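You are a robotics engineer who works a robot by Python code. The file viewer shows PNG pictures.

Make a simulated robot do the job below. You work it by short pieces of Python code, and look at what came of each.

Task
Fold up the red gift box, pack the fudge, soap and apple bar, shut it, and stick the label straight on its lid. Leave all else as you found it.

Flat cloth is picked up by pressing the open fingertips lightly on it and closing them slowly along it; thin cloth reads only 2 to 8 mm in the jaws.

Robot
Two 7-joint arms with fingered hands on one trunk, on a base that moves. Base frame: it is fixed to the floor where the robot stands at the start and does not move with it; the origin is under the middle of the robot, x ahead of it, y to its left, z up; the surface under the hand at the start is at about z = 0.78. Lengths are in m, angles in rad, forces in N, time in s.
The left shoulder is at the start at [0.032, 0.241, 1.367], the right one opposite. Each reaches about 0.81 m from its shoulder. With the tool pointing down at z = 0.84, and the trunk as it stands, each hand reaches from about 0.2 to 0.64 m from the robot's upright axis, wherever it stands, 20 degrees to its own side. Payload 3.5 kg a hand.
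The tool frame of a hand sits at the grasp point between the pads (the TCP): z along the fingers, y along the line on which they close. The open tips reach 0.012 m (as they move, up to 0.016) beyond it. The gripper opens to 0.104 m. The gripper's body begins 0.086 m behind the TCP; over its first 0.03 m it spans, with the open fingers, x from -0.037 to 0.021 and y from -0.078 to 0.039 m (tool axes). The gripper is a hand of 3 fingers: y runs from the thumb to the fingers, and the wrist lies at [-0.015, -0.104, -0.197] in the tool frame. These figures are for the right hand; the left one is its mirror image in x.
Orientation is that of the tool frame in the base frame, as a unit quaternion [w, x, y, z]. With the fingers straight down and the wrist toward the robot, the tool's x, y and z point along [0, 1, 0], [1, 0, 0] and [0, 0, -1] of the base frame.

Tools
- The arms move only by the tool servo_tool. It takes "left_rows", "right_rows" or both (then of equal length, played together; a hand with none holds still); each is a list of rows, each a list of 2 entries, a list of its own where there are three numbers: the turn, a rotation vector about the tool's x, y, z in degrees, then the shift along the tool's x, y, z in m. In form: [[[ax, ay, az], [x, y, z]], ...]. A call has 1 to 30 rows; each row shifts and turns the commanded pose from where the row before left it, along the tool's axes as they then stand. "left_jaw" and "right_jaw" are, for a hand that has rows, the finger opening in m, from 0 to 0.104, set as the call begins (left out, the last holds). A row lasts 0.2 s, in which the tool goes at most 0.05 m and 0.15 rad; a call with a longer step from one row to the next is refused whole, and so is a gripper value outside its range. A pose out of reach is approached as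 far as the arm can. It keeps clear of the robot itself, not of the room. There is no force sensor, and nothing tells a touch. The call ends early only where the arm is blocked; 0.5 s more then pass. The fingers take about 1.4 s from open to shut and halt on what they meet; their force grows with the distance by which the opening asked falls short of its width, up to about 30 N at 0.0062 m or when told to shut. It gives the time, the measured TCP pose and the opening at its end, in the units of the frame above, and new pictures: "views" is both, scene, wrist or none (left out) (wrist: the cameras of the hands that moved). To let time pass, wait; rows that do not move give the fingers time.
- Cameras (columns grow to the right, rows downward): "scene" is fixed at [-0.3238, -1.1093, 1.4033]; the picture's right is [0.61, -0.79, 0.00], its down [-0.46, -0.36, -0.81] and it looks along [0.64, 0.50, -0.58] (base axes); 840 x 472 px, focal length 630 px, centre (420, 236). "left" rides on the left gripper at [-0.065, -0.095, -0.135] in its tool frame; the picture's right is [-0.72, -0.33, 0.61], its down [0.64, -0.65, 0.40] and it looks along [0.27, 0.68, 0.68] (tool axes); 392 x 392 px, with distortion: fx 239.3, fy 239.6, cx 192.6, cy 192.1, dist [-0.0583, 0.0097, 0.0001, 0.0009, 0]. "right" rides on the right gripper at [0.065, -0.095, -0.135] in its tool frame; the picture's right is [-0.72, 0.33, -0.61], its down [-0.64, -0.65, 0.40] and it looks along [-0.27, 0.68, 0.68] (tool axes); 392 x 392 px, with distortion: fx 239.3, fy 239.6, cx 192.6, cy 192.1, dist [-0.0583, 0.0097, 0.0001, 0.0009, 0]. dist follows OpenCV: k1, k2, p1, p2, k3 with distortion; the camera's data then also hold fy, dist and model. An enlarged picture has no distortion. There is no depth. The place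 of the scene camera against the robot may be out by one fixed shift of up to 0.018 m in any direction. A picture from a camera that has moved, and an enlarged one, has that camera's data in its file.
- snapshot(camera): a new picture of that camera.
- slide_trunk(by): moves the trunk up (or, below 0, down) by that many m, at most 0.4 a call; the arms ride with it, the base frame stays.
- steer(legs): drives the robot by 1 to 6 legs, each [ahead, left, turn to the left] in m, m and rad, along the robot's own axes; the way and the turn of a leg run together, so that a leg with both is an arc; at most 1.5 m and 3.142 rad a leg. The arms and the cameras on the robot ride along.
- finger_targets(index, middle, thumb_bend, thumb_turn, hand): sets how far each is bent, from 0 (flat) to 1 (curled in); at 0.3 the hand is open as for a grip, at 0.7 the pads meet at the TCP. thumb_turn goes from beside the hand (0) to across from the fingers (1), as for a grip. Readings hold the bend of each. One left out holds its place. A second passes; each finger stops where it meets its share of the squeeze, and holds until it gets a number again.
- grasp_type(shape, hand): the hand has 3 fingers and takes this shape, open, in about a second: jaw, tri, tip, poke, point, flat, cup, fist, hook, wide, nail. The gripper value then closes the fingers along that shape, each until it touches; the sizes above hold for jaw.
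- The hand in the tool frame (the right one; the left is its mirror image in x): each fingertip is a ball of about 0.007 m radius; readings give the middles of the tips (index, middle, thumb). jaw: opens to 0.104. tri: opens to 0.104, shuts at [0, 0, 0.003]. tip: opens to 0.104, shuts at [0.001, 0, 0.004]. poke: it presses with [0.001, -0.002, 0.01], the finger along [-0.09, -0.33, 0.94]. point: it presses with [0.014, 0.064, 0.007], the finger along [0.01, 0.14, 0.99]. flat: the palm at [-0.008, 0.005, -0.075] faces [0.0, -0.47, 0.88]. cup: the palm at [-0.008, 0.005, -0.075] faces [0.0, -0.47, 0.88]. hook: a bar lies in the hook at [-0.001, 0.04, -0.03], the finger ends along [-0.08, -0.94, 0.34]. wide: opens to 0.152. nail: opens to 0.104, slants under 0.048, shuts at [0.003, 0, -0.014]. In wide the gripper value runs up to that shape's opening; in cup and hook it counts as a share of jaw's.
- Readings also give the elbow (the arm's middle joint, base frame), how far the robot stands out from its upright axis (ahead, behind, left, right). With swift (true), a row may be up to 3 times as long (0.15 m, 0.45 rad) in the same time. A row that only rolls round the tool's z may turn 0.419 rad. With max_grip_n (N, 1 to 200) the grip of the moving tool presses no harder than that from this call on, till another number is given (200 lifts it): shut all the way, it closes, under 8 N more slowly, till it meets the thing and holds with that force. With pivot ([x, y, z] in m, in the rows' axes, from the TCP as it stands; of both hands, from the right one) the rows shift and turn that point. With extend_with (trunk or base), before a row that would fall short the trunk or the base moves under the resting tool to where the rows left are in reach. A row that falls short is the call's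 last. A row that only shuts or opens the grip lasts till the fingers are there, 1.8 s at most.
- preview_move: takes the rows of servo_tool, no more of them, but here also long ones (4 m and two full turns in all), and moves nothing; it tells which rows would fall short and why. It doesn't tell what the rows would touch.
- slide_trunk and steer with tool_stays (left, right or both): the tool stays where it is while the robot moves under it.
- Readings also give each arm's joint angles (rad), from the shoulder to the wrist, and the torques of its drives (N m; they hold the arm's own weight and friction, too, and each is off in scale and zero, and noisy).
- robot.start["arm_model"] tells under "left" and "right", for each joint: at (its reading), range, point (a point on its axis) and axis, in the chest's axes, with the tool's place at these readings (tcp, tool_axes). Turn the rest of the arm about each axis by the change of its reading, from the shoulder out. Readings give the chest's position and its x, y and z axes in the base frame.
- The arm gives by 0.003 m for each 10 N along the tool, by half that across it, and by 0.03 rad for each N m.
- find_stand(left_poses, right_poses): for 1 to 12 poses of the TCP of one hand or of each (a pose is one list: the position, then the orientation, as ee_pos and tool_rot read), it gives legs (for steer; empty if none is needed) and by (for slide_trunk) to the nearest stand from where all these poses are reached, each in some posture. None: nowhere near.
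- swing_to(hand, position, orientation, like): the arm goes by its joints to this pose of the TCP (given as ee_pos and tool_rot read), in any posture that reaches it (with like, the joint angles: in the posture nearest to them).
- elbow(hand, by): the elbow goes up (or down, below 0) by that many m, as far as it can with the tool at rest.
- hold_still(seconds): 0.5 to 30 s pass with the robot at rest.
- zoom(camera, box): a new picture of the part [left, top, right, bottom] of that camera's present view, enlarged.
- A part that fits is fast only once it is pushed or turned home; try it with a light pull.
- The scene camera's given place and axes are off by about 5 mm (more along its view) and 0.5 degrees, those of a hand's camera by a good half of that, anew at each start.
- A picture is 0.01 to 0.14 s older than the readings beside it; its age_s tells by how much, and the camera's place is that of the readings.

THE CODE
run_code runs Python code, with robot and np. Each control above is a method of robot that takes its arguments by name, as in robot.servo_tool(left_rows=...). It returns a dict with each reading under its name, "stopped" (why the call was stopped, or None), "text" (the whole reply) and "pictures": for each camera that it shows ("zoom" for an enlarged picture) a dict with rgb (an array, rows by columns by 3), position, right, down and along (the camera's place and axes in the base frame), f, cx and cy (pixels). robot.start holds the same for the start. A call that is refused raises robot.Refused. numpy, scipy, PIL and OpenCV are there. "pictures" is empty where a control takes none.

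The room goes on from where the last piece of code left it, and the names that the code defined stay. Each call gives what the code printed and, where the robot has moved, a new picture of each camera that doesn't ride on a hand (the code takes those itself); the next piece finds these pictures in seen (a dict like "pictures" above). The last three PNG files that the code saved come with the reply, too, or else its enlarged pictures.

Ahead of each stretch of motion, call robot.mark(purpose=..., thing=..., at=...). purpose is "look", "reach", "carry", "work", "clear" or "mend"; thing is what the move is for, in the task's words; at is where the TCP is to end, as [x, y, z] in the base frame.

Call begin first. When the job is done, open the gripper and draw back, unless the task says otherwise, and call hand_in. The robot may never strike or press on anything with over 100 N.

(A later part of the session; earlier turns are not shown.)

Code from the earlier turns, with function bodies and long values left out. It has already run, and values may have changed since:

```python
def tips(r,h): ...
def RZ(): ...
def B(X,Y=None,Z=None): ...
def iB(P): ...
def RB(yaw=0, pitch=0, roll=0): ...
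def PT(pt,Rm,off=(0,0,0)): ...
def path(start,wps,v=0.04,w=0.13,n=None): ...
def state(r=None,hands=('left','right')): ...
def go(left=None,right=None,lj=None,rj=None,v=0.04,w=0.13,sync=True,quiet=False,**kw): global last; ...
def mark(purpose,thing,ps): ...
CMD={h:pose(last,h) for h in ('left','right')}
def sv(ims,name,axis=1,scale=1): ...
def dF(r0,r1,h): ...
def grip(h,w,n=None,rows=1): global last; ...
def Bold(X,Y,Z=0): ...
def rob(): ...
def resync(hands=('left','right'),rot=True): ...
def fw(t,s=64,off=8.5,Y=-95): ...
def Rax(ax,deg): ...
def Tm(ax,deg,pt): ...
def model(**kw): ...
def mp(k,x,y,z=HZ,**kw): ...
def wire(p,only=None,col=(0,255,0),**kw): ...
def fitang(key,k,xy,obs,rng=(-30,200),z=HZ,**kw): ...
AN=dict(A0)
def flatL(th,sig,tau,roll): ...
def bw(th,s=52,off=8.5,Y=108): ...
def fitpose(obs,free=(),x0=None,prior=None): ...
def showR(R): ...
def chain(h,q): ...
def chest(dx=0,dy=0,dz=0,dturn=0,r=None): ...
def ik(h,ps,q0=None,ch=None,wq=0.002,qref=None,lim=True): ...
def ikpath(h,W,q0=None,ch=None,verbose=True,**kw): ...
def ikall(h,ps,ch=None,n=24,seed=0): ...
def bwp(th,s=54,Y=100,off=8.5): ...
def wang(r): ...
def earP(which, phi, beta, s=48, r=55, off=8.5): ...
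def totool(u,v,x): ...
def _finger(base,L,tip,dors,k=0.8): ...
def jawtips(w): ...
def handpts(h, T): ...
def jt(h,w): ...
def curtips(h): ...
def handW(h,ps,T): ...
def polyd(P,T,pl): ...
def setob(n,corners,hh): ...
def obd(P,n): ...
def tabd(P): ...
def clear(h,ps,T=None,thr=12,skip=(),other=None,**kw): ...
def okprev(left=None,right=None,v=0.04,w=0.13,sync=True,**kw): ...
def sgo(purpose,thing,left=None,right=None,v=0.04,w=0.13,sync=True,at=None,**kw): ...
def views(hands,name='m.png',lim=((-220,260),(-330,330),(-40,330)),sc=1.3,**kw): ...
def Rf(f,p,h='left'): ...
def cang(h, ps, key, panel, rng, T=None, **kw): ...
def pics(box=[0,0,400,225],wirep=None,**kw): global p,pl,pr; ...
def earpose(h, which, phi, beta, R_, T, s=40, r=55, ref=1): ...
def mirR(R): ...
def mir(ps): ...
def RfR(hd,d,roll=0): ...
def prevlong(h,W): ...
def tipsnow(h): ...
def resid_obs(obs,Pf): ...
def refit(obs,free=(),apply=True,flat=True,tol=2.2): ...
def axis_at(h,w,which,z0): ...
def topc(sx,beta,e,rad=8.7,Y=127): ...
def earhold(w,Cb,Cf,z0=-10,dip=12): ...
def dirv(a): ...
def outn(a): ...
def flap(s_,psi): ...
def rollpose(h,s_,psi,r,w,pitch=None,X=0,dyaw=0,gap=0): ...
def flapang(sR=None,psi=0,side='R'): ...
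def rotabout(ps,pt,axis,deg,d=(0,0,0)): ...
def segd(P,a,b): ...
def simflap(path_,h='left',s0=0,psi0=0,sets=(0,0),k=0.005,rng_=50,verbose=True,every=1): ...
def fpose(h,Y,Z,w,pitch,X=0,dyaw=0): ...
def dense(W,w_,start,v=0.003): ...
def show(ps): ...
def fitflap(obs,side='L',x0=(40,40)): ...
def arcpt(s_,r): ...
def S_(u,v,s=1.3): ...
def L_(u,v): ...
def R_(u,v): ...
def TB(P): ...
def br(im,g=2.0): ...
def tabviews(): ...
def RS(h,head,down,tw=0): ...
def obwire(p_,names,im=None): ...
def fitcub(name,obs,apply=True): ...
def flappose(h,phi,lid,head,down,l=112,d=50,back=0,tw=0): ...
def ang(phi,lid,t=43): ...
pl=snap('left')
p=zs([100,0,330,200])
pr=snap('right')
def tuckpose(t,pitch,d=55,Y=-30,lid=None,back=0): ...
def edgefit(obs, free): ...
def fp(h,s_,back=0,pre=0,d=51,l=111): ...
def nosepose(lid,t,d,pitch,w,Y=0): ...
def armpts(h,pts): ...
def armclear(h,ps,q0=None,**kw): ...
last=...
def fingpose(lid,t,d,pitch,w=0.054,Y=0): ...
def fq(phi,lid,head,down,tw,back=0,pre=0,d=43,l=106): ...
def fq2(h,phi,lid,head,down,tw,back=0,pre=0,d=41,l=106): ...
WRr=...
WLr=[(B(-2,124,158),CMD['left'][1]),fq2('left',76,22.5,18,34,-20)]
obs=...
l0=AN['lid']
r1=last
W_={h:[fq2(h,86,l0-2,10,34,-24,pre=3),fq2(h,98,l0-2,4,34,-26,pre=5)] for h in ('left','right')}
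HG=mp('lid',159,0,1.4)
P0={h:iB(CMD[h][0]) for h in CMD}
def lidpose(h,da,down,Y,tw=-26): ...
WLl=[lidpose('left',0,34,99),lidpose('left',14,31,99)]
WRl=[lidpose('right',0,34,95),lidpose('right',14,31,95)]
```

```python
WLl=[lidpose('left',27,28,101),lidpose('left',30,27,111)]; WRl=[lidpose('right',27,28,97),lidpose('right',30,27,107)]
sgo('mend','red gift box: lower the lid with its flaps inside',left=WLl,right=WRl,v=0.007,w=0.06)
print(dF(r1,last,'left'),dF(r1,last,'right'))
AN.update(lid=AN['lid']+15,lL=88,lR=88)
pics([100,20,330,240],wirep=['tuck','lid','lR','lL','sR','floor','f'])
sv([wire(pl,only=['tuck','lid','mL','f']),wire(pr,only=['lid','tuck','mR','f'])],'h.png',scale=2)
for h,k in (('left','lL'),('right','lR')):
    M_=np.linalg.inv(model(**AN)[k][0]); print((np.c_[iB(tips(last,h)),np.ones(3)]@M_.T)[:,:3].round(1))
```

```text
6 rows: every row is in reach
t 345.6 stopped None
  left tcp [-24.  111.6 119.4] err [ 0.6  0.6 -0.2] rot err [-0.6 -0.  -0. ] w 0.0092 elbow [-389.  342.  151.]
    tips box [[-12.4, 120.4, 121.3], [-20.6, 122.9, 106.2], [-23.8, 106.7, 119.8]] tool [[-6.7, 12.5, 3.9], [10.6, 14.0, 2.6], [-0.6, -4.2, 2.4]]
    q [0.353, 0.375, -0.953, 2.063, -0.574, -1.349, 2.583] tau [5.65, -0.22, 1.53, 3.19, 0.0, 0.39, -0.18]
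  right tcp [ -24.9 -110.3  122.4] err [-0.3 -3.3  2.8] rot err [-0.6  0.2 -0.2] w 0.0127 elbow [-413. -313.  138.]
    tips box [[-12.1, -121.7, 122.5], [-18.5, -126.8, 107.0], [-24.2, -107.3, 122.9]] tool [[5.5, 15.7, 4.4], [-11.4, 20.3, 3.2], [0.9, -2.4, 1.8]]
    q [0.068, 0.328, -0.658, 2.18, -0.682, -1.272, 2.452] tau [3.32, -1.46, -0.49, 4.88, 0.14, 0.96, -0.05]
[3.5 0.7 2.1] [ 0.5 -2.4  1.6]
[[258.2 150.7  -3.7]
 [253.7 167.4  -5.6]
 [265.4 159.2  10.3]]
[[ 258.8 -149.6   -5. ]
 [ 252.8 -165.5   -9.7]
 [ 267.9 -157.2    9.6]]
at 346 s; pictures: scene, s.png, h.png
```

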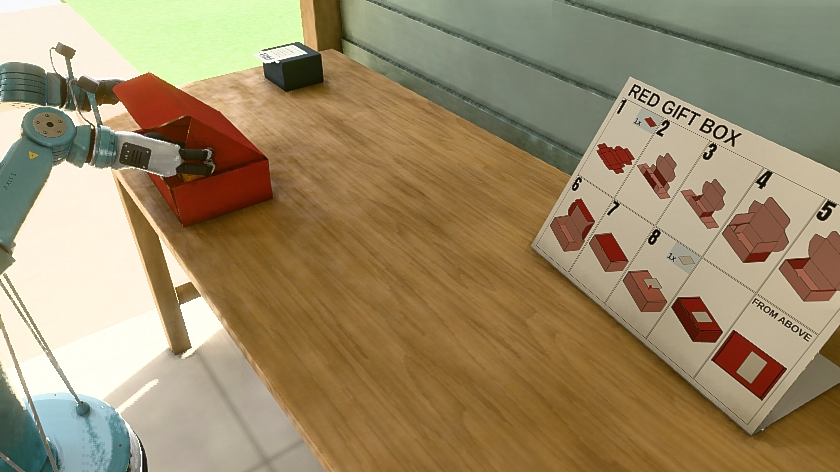

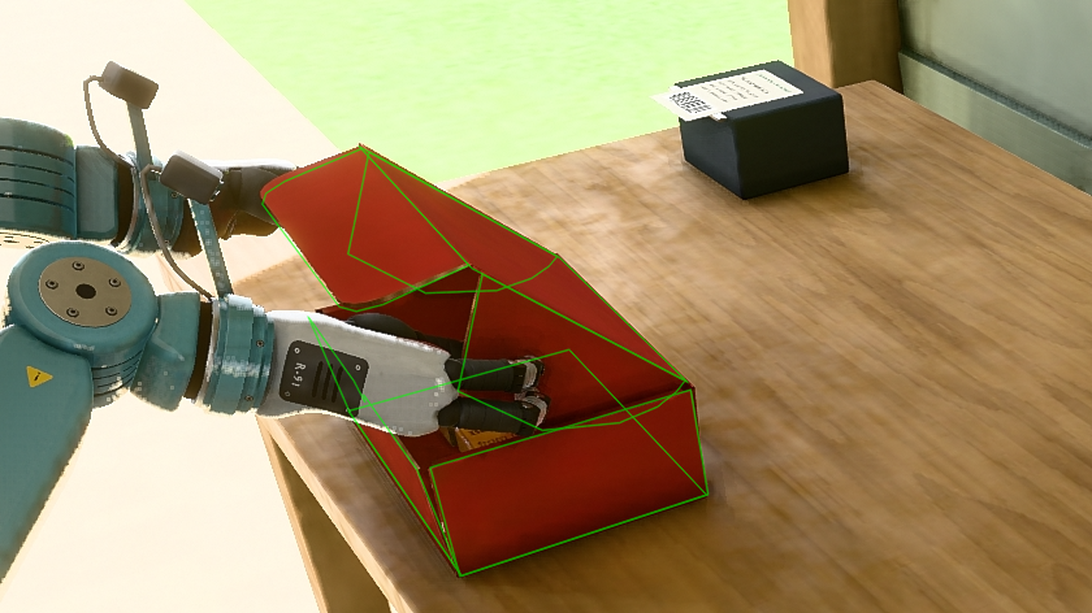

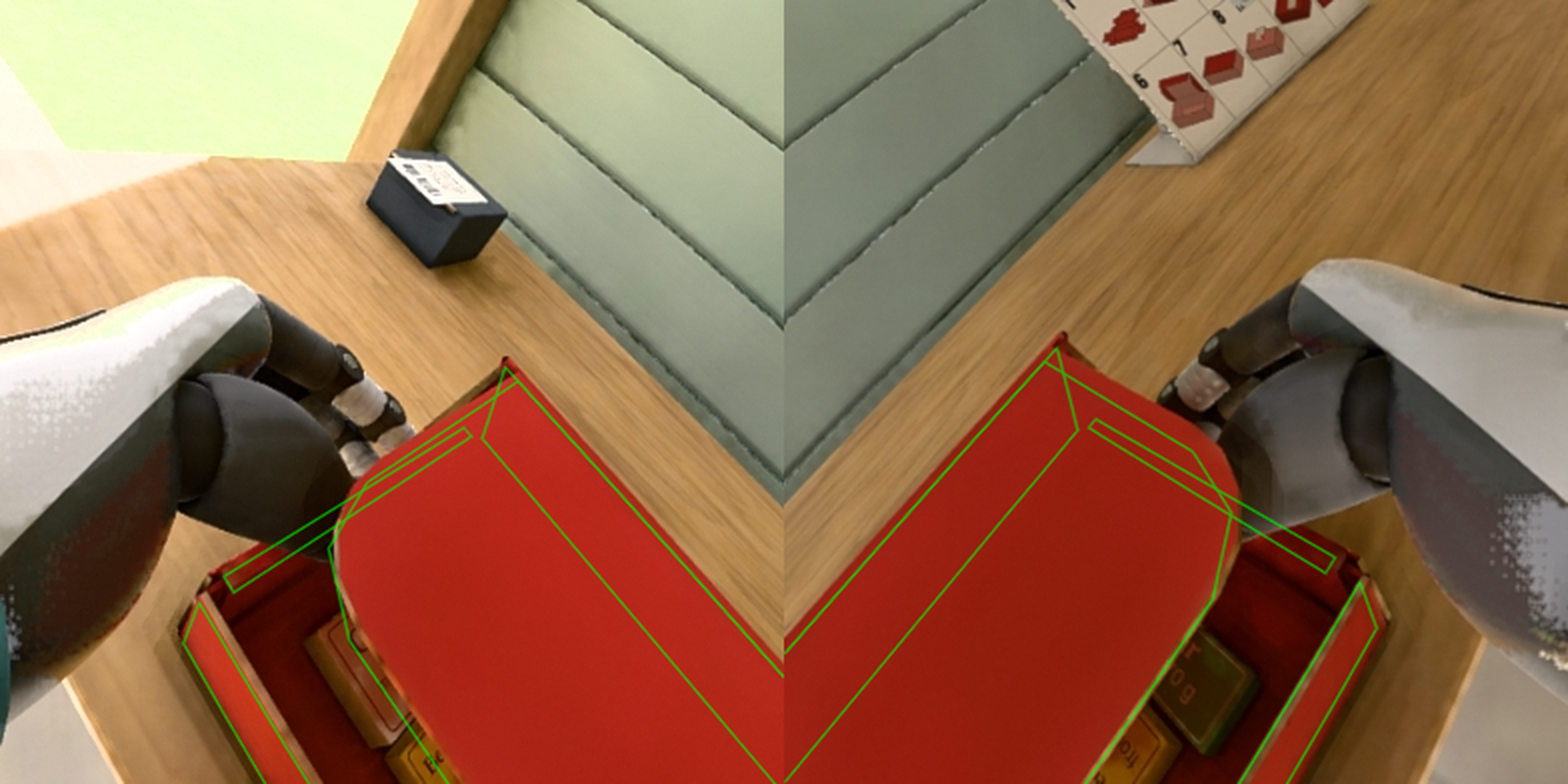

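```python
AN.update(lid=48.3,tuck=54)
RRh=CMD['right'][1]; cR=iB(CMD['right'][0])
WRx=[(B(-70,-121,121),RRh),(B(-66,-182,133),RB(-66,-18,52)),(B(-38,-184,198),RB(-28,4,24)),(B(-40,-80,240),RB(-4,19,3)),nosepose(48.3,30,47,23,0.054,Y=-4),nosepose(48.3,48,47,23,0.054)]
pth=path(CMD['right'],WRx,0.01,0.1)
for i,ps in enumerate(pth): 
    c=clear('right',ps,jt('right',0.04 if i<15 else 0.054),thr=10,other=(CMD['left'],None))
    if c: print(i,iB(ps[0]).round(),c)
okprev(right=WRx,v=0.025,w=0.14)
```

```text
0 [ -37. -111.  120.] {'lR': 'm3 8'}
38 [-45.   0. 212.] {'tuck': 't3 5'}
19 rows: every row is in reach
at 346 s; pictures: scene
```

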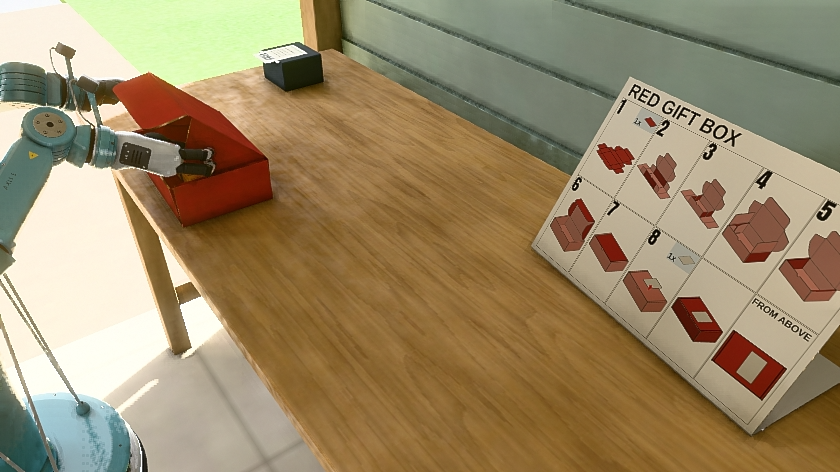

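```python
import inspect
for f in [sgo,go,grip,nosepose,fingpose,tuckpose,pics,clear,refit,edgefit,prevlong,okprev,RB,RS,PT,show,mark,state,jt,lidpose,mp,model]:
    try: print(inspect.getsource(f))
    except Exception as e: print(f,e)
print(AN)
show(WRx)
```

```text
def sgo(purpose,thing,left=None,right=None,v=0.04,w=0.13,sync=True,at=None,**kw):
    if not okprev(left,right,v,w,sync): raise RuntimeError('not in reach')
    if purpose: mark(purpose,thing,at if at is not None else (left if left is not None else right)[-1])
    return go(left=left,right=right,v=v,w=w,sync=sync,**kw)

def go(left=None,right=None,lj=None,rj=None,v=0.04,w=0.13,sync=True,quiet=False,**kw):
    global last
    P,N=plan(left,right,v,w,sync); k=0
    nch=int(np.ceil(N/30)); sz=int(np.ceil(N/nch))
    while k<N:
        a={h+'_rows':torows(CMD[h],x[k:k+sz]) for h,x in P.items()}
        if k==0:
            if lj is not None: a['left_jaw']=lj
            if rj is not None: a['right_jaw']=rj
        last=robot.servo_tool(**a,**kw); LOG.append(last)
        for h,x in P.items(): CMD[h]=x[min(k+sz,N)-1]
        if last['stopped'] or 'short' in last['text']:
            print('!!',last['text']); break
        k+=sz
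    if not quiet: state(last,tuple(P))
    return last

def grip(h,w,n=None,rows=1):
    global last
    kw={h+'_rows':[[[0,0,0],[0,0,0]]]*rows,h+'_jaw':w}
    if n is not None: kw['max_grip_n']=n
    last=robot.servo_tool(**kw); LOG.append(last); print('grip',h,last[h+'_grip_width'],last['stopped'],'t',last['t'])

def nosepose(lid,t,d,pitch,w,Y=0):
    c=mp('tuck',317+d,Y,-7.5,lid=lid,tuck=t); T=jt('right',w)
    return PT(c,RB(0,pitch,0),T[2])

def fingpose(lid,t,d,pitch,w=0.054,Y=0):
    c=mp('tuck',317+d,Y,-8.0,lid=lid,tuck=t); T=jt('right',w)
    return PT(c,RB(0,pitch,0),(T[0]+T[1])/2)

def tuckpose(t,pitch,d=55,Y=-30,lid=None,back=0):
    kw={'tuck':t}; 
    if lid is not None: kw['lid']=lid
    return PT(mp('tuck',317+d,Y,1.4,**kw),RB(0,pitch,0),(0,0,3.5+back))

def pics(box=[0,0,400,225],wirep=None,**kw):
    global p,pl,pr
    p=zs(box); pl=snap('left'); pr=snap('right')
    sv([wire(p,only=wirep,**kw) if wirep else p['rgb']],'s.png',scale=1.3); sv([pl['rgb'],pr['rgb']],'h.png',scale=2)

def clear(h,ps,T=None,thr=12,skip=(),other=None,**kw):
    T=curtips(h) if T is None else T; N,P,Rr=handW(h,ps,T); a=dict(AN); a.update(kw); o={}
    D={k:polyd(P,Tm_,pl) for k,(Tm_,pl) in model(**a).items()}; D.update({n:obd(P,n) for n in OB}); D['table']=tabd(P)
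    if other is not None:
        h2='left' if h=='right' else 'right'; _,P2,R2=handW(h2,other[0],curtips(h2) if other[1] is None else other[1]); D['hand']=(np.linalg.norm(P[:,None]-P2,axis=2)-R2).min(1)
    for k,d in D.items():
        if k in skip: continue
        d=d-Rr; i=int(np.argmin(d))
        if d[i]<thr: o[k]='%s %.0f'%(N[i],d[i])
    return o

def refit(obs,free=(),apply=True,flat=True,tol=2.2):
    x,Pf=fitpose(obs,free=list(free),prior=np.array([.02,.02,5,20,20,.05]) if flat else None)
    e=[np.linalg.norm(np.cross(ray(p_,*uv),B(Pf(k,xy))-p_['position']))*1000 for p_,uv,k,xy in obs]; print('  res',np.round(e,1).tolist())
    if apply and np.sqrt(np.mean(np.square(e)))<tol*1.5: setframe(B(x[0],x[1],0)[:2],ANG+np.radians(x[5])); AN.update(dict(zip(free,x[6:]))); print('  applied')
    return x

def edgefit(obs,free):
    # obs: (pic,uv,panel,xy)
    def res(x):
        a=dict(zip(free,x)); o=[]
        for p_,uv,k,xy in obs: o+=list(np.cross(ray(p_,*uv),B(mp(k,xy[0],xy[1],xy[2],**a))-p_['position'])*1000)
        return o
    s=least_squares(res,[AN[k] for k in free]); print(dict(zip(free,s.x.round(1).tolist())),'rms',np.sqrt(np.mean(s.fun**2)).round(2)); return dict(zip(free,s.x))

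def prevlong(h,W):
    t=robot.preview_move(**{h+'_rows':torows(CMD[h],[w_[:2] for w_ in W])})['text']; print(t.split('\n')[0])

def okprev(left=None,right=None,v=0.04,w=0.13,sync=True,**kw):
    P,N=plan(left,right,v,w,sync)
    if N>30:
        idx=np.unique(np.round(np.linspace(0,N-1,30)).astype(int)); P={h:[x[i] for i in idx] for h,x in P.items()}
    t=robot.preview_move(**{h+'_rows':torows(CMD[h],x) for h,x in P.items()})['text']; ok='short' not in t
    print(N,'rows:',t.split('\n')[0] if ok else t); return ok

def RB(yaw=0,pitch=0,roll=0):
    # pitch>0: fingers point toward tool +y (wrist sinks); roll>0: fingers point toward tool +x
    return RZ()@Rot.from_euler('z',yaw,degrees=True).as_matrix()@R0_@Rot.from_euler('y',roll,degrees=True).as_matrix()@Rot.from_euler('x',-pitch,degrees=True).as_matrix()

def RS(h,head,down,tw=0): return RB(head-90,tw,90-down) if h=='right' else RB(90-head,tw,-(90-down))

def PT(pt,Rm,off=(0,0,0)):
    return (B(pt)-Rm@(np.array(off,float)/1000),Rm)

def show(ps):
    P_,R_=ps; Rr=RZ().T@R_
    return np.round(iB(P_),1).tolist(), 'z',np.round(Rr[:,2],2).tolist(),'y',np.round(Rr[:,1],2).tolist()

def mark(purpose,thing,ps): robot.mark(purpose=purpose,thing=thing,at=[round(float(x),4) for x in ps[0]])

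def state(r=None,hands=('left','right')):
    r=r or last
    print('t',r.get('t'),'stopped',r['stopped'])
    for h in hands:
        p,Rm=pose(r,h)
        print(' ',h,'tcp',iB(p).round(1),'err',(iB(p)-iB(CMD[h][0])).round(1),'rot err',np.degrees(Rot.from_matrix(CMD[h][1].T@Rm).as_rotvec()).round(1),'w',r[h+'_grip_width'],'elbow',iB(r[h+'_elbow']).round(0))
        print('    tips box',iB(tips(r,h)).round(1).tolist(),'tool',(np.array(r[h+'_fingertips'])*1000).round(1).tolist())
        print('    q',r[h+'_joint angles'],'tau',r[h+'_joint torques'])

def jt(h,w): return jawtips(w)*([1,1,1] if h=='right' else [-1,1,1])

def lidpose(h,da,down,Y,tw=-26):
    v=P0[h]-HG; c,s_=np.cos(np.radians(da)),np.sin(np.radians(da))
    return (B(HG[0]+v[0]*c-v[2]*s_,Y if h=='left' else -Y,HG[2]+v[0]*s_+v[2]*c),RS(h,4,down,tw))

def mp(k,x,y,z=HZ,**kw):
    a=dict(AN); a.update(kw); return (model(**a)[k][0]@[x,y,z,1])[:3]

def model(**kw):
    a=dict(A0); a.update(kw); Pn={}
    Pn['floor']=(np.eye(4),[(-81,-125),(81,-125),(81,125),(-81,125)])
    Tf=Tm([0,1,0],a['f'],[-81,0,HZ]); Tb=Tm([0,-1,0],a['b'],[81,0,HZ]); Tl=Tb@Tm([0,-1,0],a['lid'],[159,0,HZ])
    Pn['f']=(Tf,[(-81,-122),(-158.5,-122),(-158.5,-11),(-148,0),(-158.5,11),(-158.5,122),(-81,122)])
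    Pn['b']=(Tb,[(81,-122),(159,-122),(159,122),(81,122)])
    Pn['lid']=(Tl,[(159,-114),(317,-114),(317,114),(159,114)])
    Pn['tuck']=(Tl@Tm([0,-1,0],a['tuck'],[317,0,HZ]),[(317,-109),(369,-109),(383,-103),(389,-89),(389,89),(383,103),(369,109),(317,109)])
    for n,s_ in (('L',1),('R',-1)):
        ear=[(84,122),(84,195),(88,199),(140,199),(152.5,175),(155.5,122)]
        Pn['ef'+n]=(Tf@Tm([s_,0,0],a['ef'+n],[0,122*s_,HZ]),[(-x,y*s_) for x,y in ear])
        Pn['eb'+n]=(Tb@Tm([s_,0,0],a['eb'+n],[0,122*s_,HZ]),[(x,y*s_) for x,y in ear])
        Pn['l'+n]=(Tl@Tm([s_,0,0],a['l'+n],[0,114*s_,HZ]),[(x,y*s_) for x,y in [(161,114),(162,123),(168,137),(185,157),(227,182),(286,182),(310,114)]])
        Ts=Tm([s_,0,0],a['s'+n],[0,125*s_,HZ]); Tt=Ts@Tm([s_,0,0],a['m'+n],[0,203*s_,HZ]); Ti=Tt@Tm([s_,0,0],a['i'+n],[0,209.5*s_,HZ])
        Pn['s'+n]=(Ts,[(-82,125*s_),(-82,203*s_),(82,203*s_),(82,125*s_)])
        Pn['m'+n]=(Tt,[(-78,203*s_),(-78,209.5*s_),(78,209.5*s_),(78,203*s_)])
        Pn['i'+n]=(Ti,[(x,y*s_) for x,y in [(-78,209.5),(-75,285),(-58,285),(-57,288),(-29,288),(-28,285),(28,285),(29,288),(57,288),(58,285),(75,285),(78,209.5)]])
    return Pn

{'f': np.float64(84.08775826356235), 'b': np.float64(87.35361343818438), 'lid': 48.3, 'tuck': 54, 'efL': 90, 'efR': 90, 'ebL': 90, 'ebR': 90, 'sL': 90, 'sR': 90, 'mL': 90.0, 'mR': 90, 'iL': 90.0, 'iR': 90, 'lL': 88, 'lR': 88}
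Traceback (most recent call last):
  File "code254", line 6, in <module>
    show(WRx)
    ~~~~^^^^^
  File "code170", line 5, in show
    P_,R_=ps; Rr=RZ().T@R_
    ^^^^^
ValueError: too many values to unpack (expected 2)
at 346 s; pictures: none, as the robot has not moved
```

```python
for w_ in WRx: print(show(w_[:2]),w_[2:] )
print(show(CMD['left']),show(CMD['right']))
state()
pics([130,20,530,245],wirep=['lid','tuck','lL','lR','f'])
```

```text
([-70.0, -121.0, 121.0], 'z', [0.77, 0.49, -0.41], 'y', [0.45, -0.87, -0.2]) ()
([-66.0, -182.0, 133.0], 'z', [0.56, 0.59, -0.59], 'y', [0.61, -0.77, -0.19]) ()
([-38.0, -184.0, 198.0], 'z', [0.25, 0.33, -0.91], 'y', [0.87, -0.49, 0.06]) ()
([-40.0, -80.0, 240.0], 'z', [0.33, 0.03, -0.94], 'y', [0.94, -0.08, 0.33]) ()
([-40.7, -4.0, 226.5], 'z', [0.39, 0.0, -0.92], 'y', [0.92, 0.0, 0.39]) ()
([-44.8, 0.0, 212.1], 'z', [0.39, 0.0, -0.92], 'y', [0.92, 0.0, 0.39]) ()
([-24.7, 111.0, 119.6], 'z', [0.77, -0.49, -0.41], 'y', [0.45, 0.87, -0.2]) ([-24.7, -107.0, 119.6], 'z', [0.77, 0.49, -0.41], 'y', [0.45, -0.87, -0.2])
t 345.6 stopped None
  left tcp [-24.  111.6 119.4] err [ 0.6  0.6 -0.2] rot err [-0.6 -0.  -0. ] w 0.0092 elbow [-389.  342.  151.]
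    tips box [[-12.4, 120.4, 121.3], [-20.6, 122.9, 106.2], [-23.8, 106.7, 119.8]] tool [[-6.7, 12.5, 3.9], [10.6, 14.0, 2.6], [-0.6, -4.2, 2.4]]
    q [0.353, 0.375, -0.953, 2.063, -0.574, -1.349, 2.583] tau [5.65, -0.22, 1.53, 3.19, 0.0, 0.39, -0.18]
  right tcp [ -24.9 -110.3  122.4] err [-0.3 -3.3  2.8] rot err [-0.6  0.2 -0.2] w 0.0127 elbow [-413. -313.  138.]
    tips box [[-12.1, -121.7, 122.5], [-18.5, -126.8, 107.0], [-24.2, -107.3, 122.9]] tool [[5.5, 15.7, 4.4], [-11.4, 20.3, 3.2], [0.9, -2.4, 1.8]]
    q [0.068, 0.328, -0.658, 2.18, -0.682, -1.272, 2.452] tau [3.32, -1.46, -0.49, 4.88, 0.14, 0.96, -0.05]
at 346 s; pictures: s.png, h.png
```

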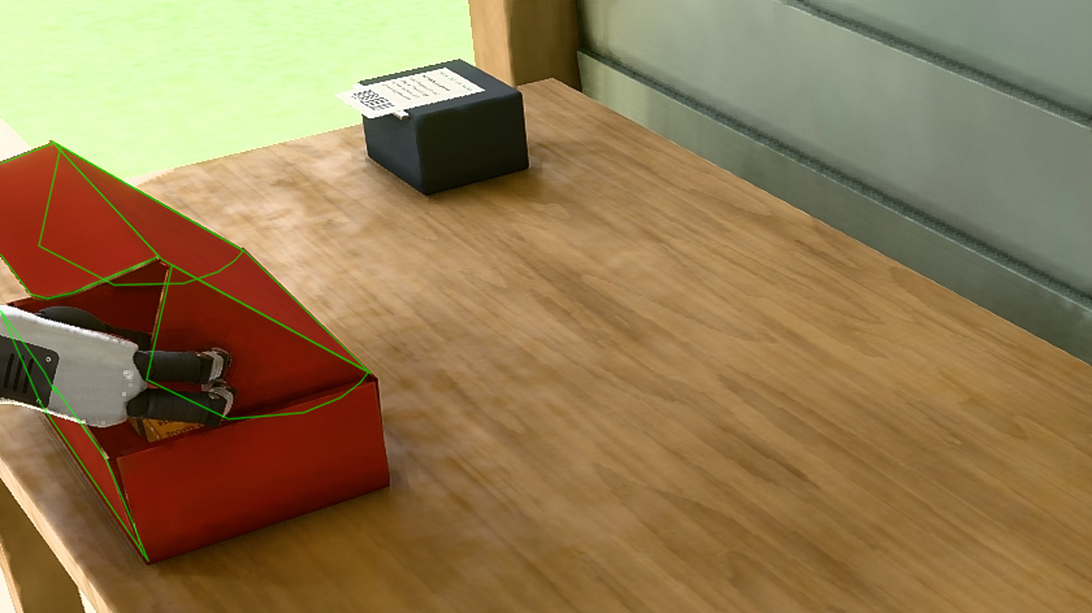

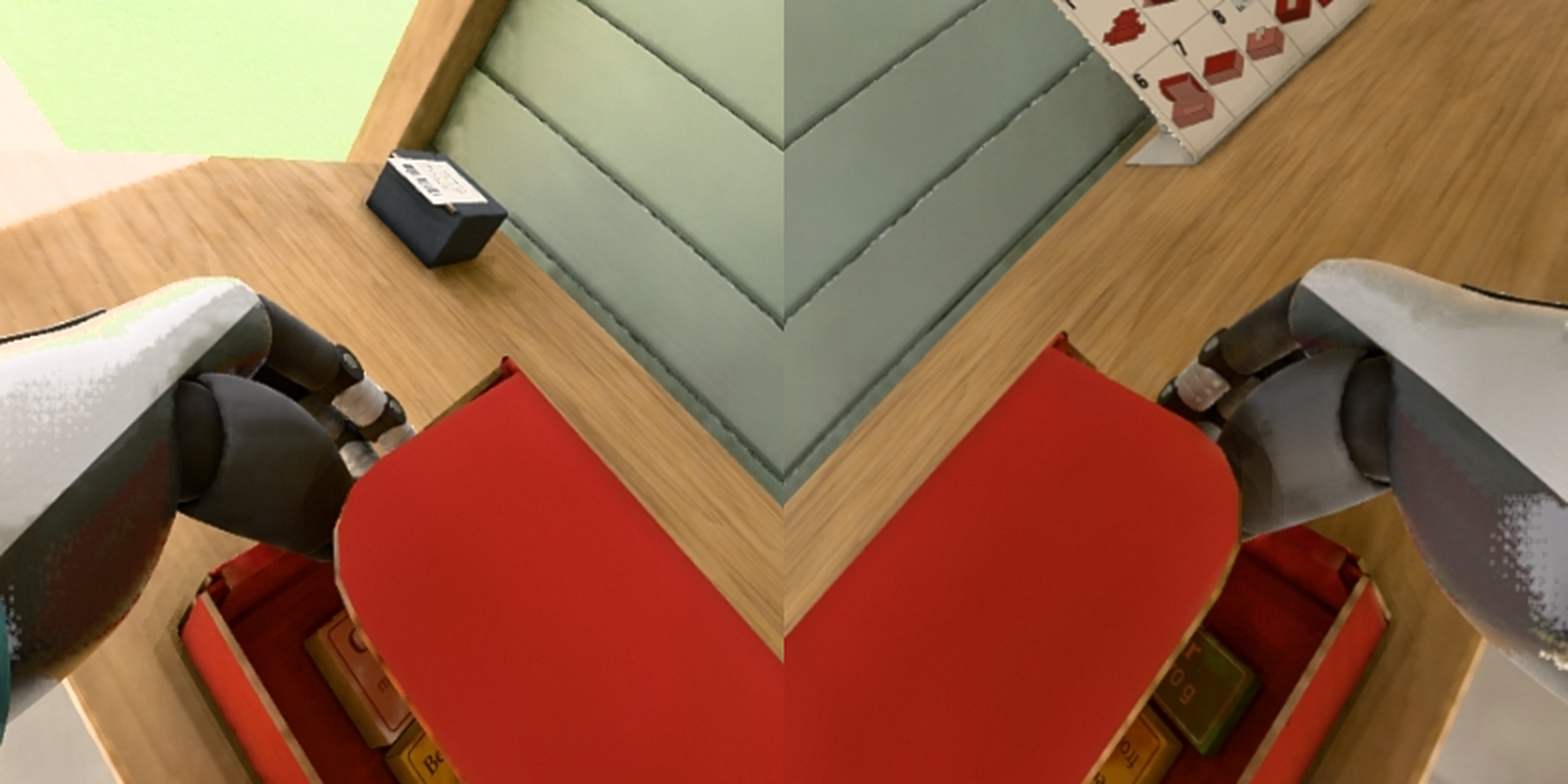

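```python
P_=path(CMD['right'],WRx,0.025,0.14)
for i,ps in enumerate(P_):
    print(i,show(ps)[0],clear('right',ps,jt('right',0.04),thr=8,other=(CMD['left'],None)), clear('right',ps,jt('right',0.054),thr=5))
```

```text
0 [-52.1, -115.3, 120.0] {} {}
1 [-69.5, -120.9, 120.9] {} {}
2 [-72.6, -138.8, 123.5] {} {}
3 [-68.5, -169.7, 128.5] {} {}
4 [-65.6, -182.9, 134.8] {} {}
5 [-62.4, -185.4, 144.3] {} {}
6 [-57.4, -186.5, 156.7] {} {}
7 [-51.2, -186.5, 170.7] {} {}
8 [-44.7, -185.7, 184.4] {} {}
9 [-38.8, -184.3, 196.4] {} {}
10 [-35.2, -177.4, 207.1] {} {}
11 [-34.9, -158.7, 218.7] {} {}
12 [-36.5, -133.0, 229.3] {} {}
13 [-38.7, -105.1, 237.0] {} {}
14 [-40.0, -80.0, 240.0] {} {}
15 [-39.6, -54.7, 238.8] {} {}
16 [-39.0, -28.3, 235.1] {} {}
17 [-39.8, -8.0, 229.0] {} {}
18 [-44.8, 0.0, 212.1] {'tuck': 't3 6'} {'tuck': 't3 5'}
at 346 s; pictures: none, as the robot has not moved
```

```python
print(clear('right',CMD['right'],jt('right',0.054),thr=10))
mark('reach','tuck of the gift box lid',WRx[-1])
grip('right',0.04,200)
sgo(None,None,right=WRx,v=0.025,w=0.14,rj=0.054)
pics([60,20,460,245],wirep=['lid','tuck','lL','lR','f'])
```

```text
{'tuck': 't1 7'}
grip right 0.0406 None t 347.3
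19 rows: every row is in reach
t 351.7 stopped None
  right tcp [-46.5  -0.9 211.1] err [-1.6 -0.9 -1. ] rot err [ 0.1 -0.1  0.1] w 0.0519 elbow [-184. -275.  250.]
    tips box [[-14.1, 4.2, 219.9], [-12.9, -11.3, 220.9], [-77.4, -1.0, 194.6]] tool [[5.2, 33.2, 4.4], [-10.3, 34.7, 4.0], [-0.1, -34.9, 3.2]]
    q [1.019, 0.281, -1.272, 2.213, -0.086, -1.969, 1.295] tau [9.52, -1.48, 4.25, 3.77, -0.66, 0.31, 0.14]
at 352 s; pictures: scene, s.png, h.png
```

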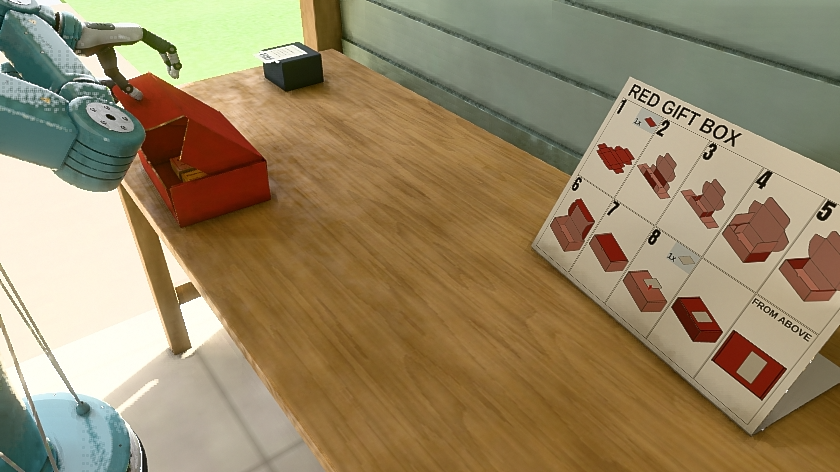

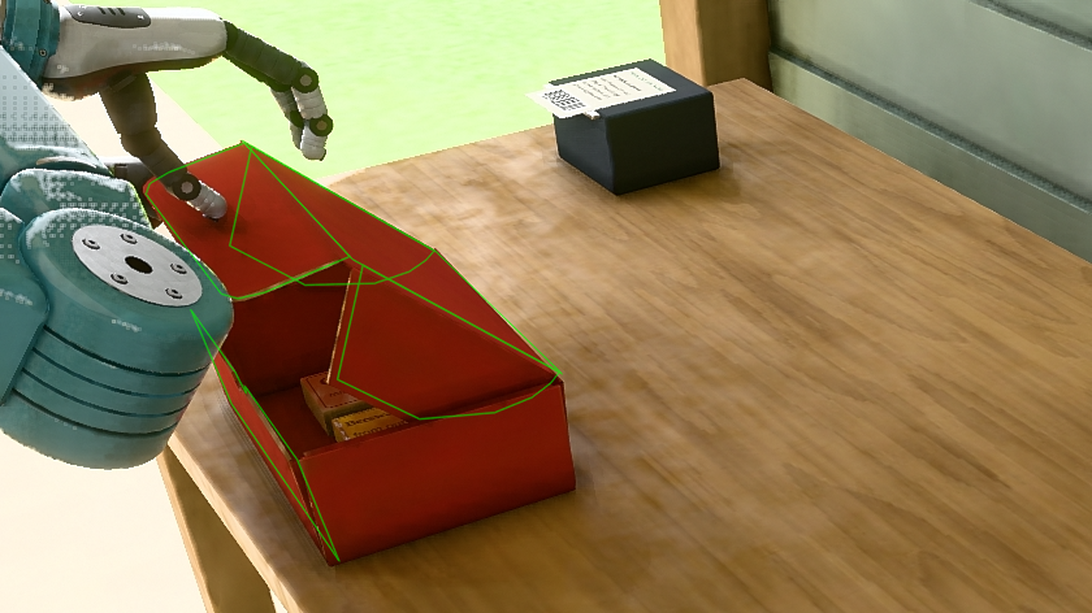

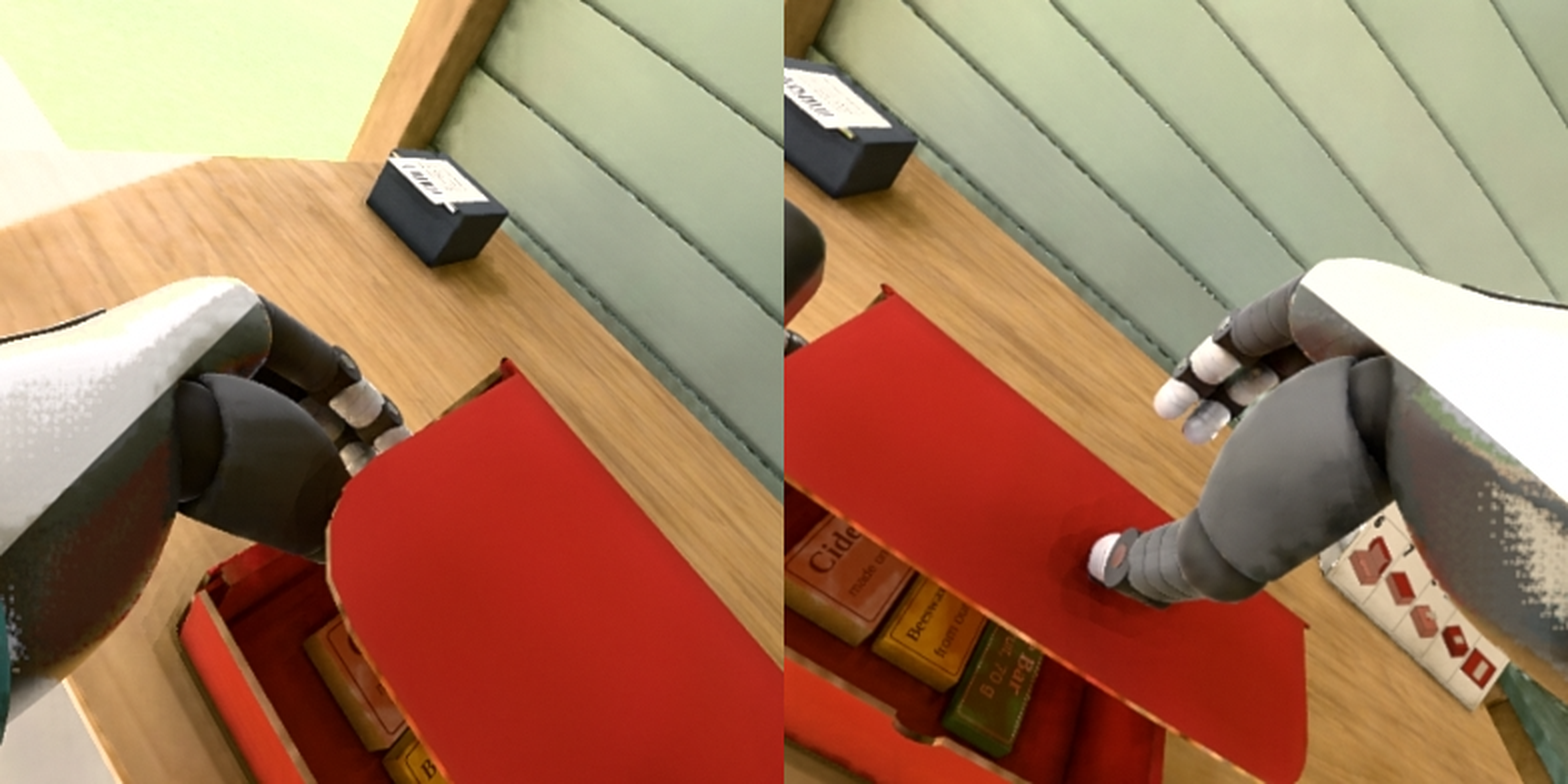

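```python
for t in (58,62,64,68):
    ps=nosepose(48.3,t,48,22,0.054); print(t,show(ps),clear('left',CMD['left'],thr=10,tuck=t),clear('right',ps,thr=10,tuck=t,other=(CMD['left'],None)))
sgo('work','tuck of the gift box lid',right=[nosepose(48.3,63,48,22,0.054)],v=0.008)
pics([60,20,460,245],wirep=['lid','tuck','lL','lR','f'],tuck=62)
```

```text
58 ([-45.8, -0.0, 203.0], 'z', [0.37, -0.0, -0.93], 'y', [0.93, -0.0, 0.37]) {'tuck': 't1 9', 'lL': 'i3 -4'} {'tuck': 't3 -0'}
62 ([-45.5, -0.0, 199.6], 'z', [0.37, -0.0, -0.93], 'y', [0.93, -0.0, 0.37]) {'tuck': 't1 6', 'lL': 'i3 -4'} {'tuck': 't3 -0'}
64 ([-45.3, -0.0, 197.9], 'z', [0.37, -0.0, -0.93], 'y', [0.93, -0.0, 0.37]) {'tuck': 't1 5', 'lL': 'i3 -4'} {'tuck': 't3 -0'}
68 ([-44.6, -0.0, 194.5], 'z', [0.37, -0.0, -0.93], 'y', [0.93, -0.0, 0.37]) {'tuck': 't1 2', 'lL': 'i3 -4'} {'tuck': 't3 -0', 'hand': 'cam 9'}
2 rows: every row is in reach
t 352.5 stopped None
  right tcp [-45.7   0.6 199.7] err [-0.3  0.6  1. ] rot err [-0.  -0.1  0. ] w 0.0513 elbow [-191. -274.  246.]
    tips box [[-13.2, 5.8, 208.1], [-12.0, -9.7, 209.0], [-76.4, 0.4, 184.5]] tool [[5.2, 33.2, 4.4], [-10.3, 34.7, 4.0], [-0.2, -34.2, 2.6]]
    q [0.998, 0.286, -1.279, 2.196, -0.091, -1.944, 1.3] tau [8.69, -1.44, 3.3, 3.05, -0.6, 0.32, 0.17]
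at 352 s; pictures: scene, s.png, h.png
```

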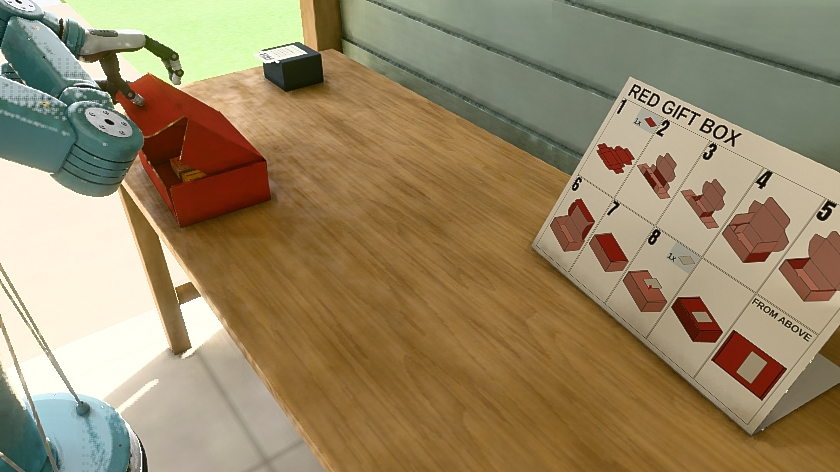

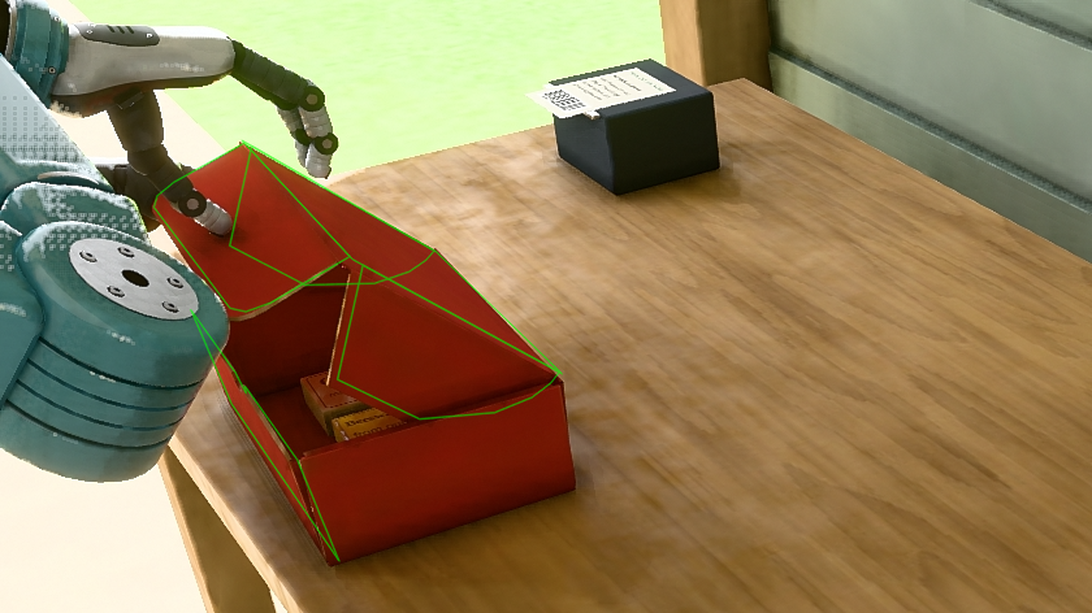

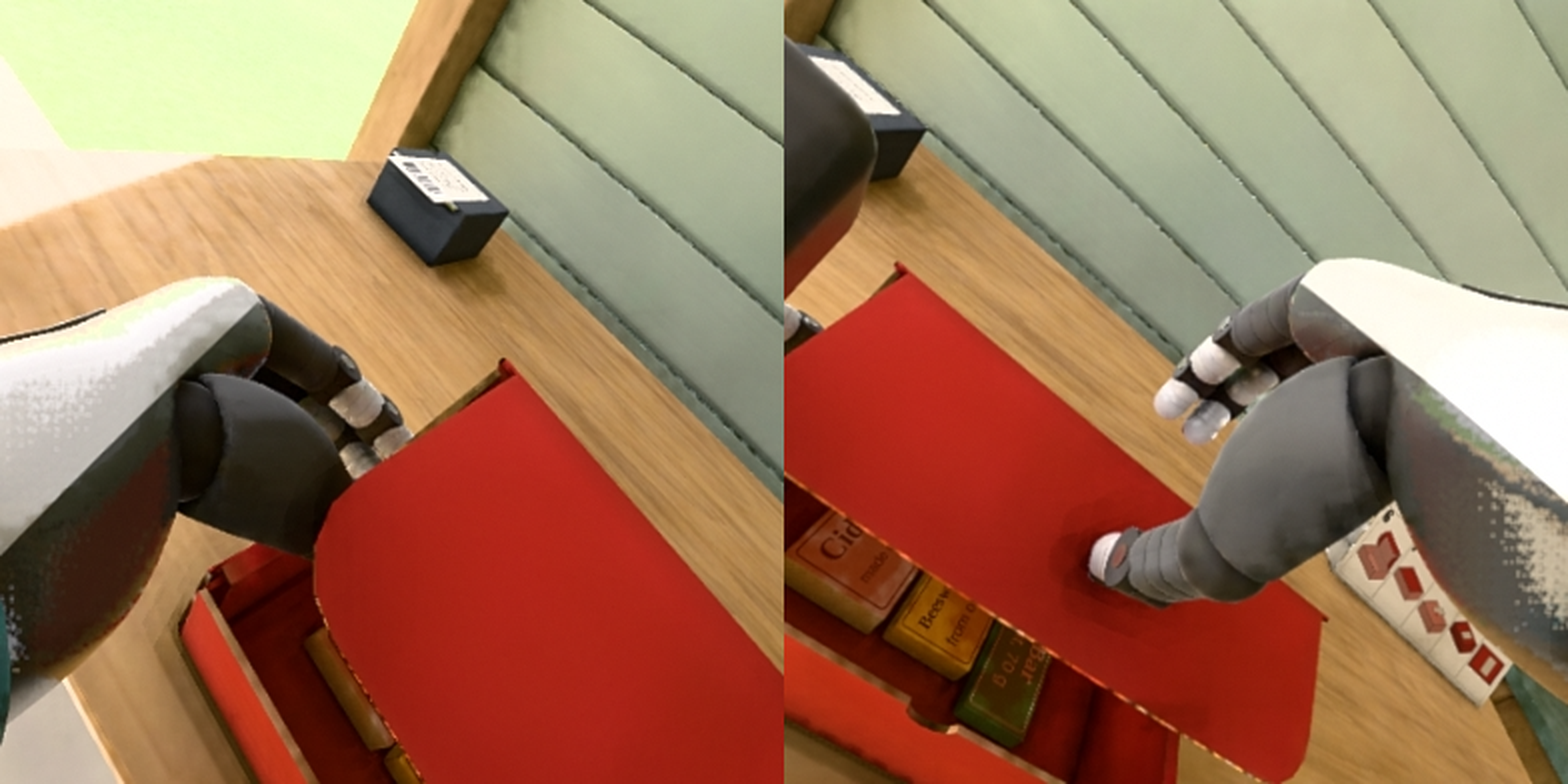

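```python
r=edgefit([(p,S_(345,258),'lid',(317,-114,0)),(p,S_(241,143),'lid',(317,114,0))],['lid']) if False else None
AN.update(lid=49.3,tuck=65)
def chk(h,W,T,other,v=0.025,w=0.14,thr=10,**kw):
    for i,ps in enumerate(path(CMD[h],W,v,w)):
        print(i,show(ps)[0],clear(h,ps,T,thr=thr,other=other,**kw))
WLx=[(B(-66,126,116),RS('left',8,20,-26)),(B(-64,165,114),RS('left',14,16,-24)),(B(-55,215,125),RS('left',20,16,-20))]
print(clear('left',CMD['left'],jt('left',0.034),thr=15,other=(CMD['right'],None)))
chk('left',WLx,jt('left',0.034),(CMD['right'],None),thr=25)
okprev(left=WLx,v=0.025)
```

```text
{'tuck': 't1 -3', 'lL': 'm3 6', 'hand': 'cam 12'}
0 [-52.6, 114.7, 117.6] {'tuck': 't2 12', 'efL': 'm3 19', 'lL': 'i3 9', 'sL': 'm3 16', 'mL': 'm3 16', 'iL': 'm3 19', 'hand': 'cam 11'}
1 [-66.2, 126.7, 115.9] {'tuck': 't2 25', 'efL': 'm3 25', 'lL': 't3 18', 'sL': 'm3 21', 'mL': 'm3 21'}
2 [-66.1, 148.4, 114.5] {'lL': 't3 18'}
3 [-63.2, 171.7, 114.2] {}
4 [-59.8, 193.6, 118.0] {}
5 [-55.0, 215.0, 125.0] {}
6 rows: every row is in reach
at 352 s; pictures: scene
```

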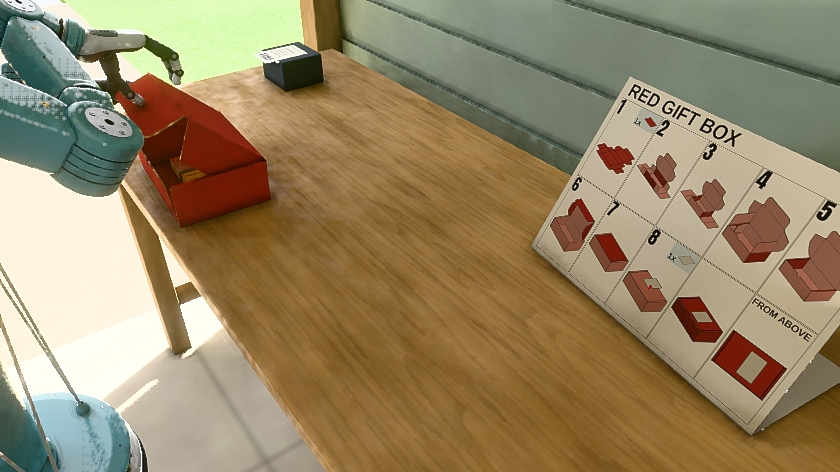

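```python
mark('clear','left lid flap',WLx[-1])
grip('left',0.027,200)
pics([60,20,460,245],wirep=['lid','tuck','lL','lR','f'])
```

```text
grip left 0.0277 None t 354.0
at 354 s; pictures: scene, s.png, h.png
```

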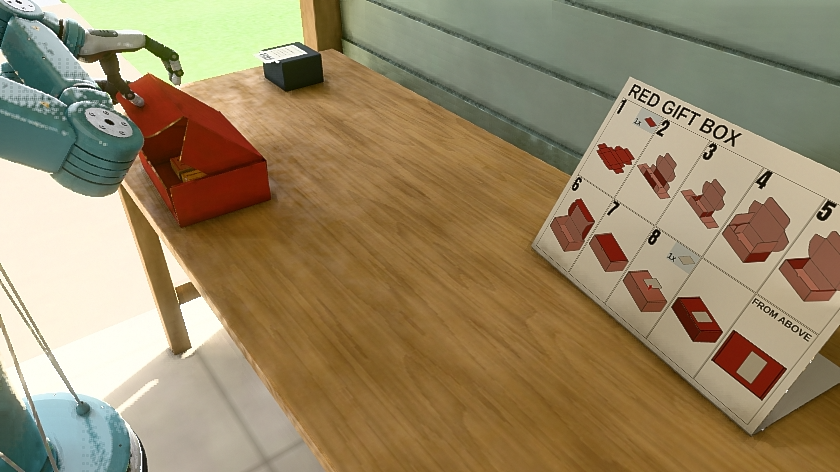

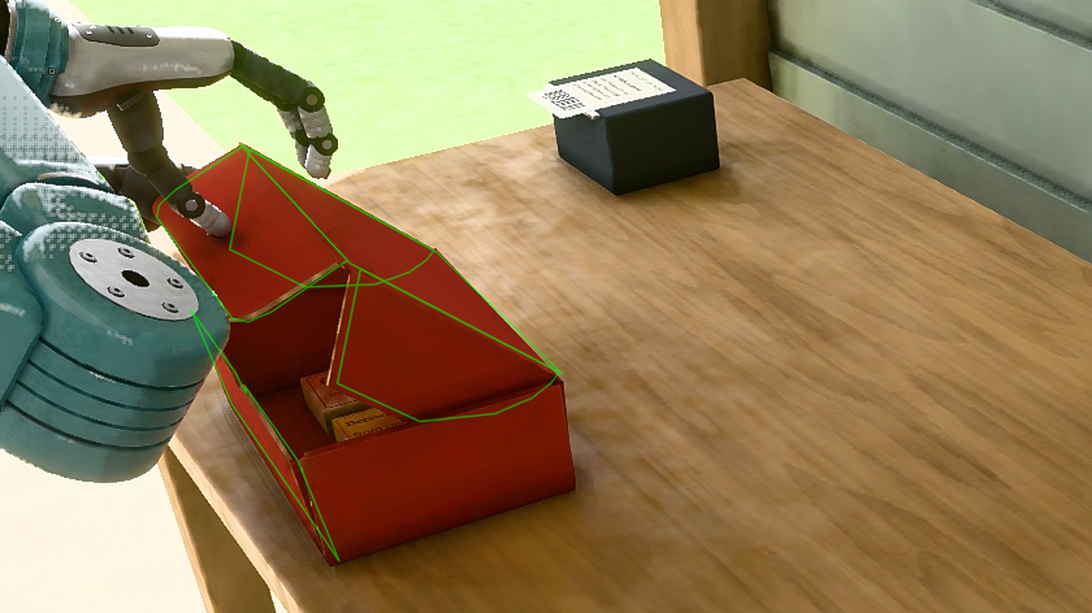

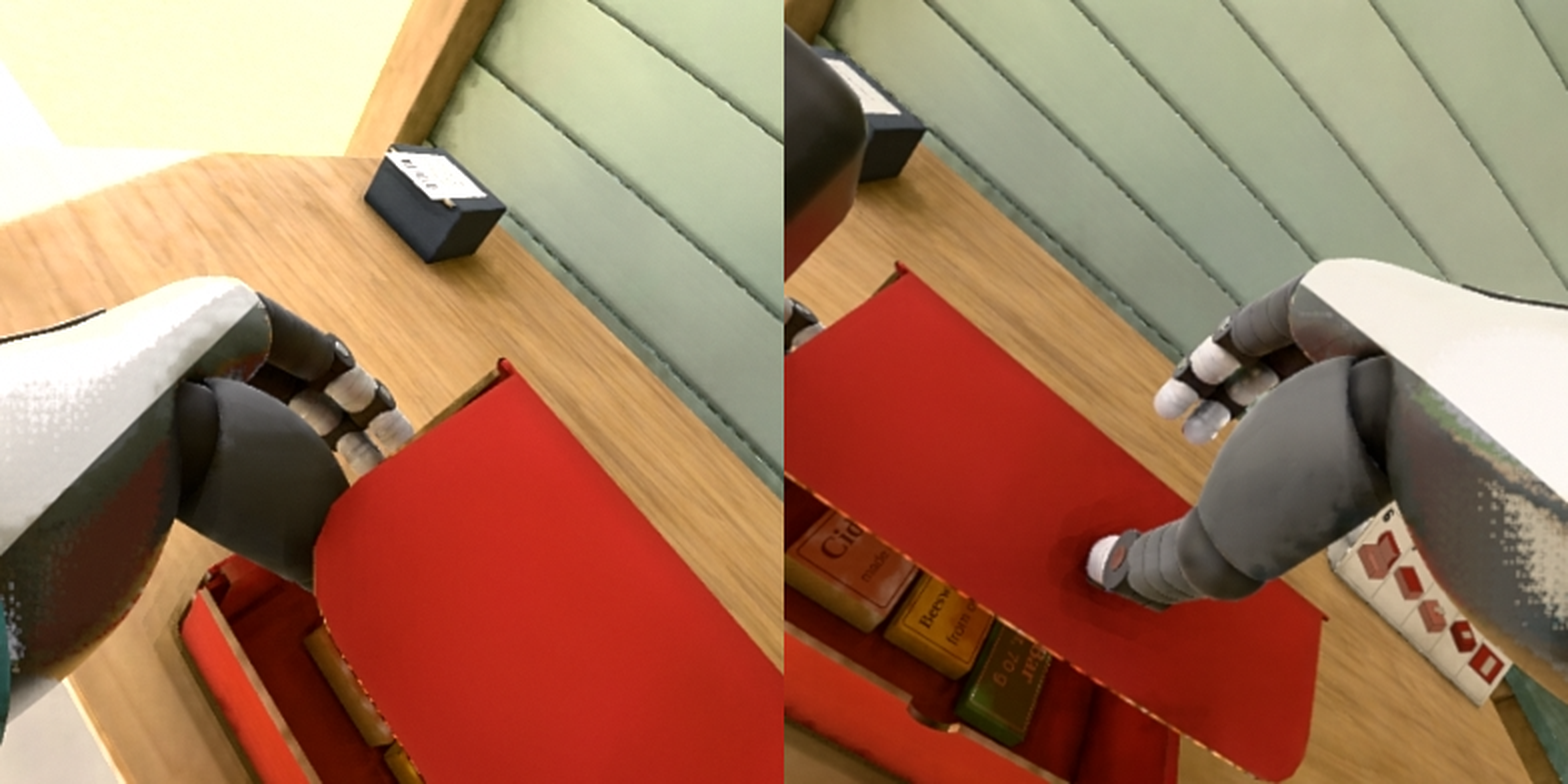

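```python
sgo(None,None,left=WLx,v=0.02)
pics([60,20,460,245],wirep=['lid','tuck','lL','lR','f'])
```

```text
7 rows: every row is in reach
t 355.8 stopped None
  left tcp [-55.4 215.8 123.9] err [-0.4  0.8 -1.1] rot err [ 0.1 -0.3 -0.1] w 0.0281 elbow [-494.  429.  189.]
    tips box [[-37.2, 228.7, 126.3], [-42.2, 229.4, 110.0], [-66.7, 197.6, 125.8]] tool [[-5.8, 21.2, 4.6], [11.2, 20.1, 4.7], [-0.6, -21.4, 2.8]]
    q [-0.042, 0.712, -0.559, 2.155, -0.658, -0.7, 2.71] tau [4.36, 5.0, 2.89, 4.58, -0.6, 0.27, 0.04]
at 356 s; pictures: scene, s.png, h.png
```

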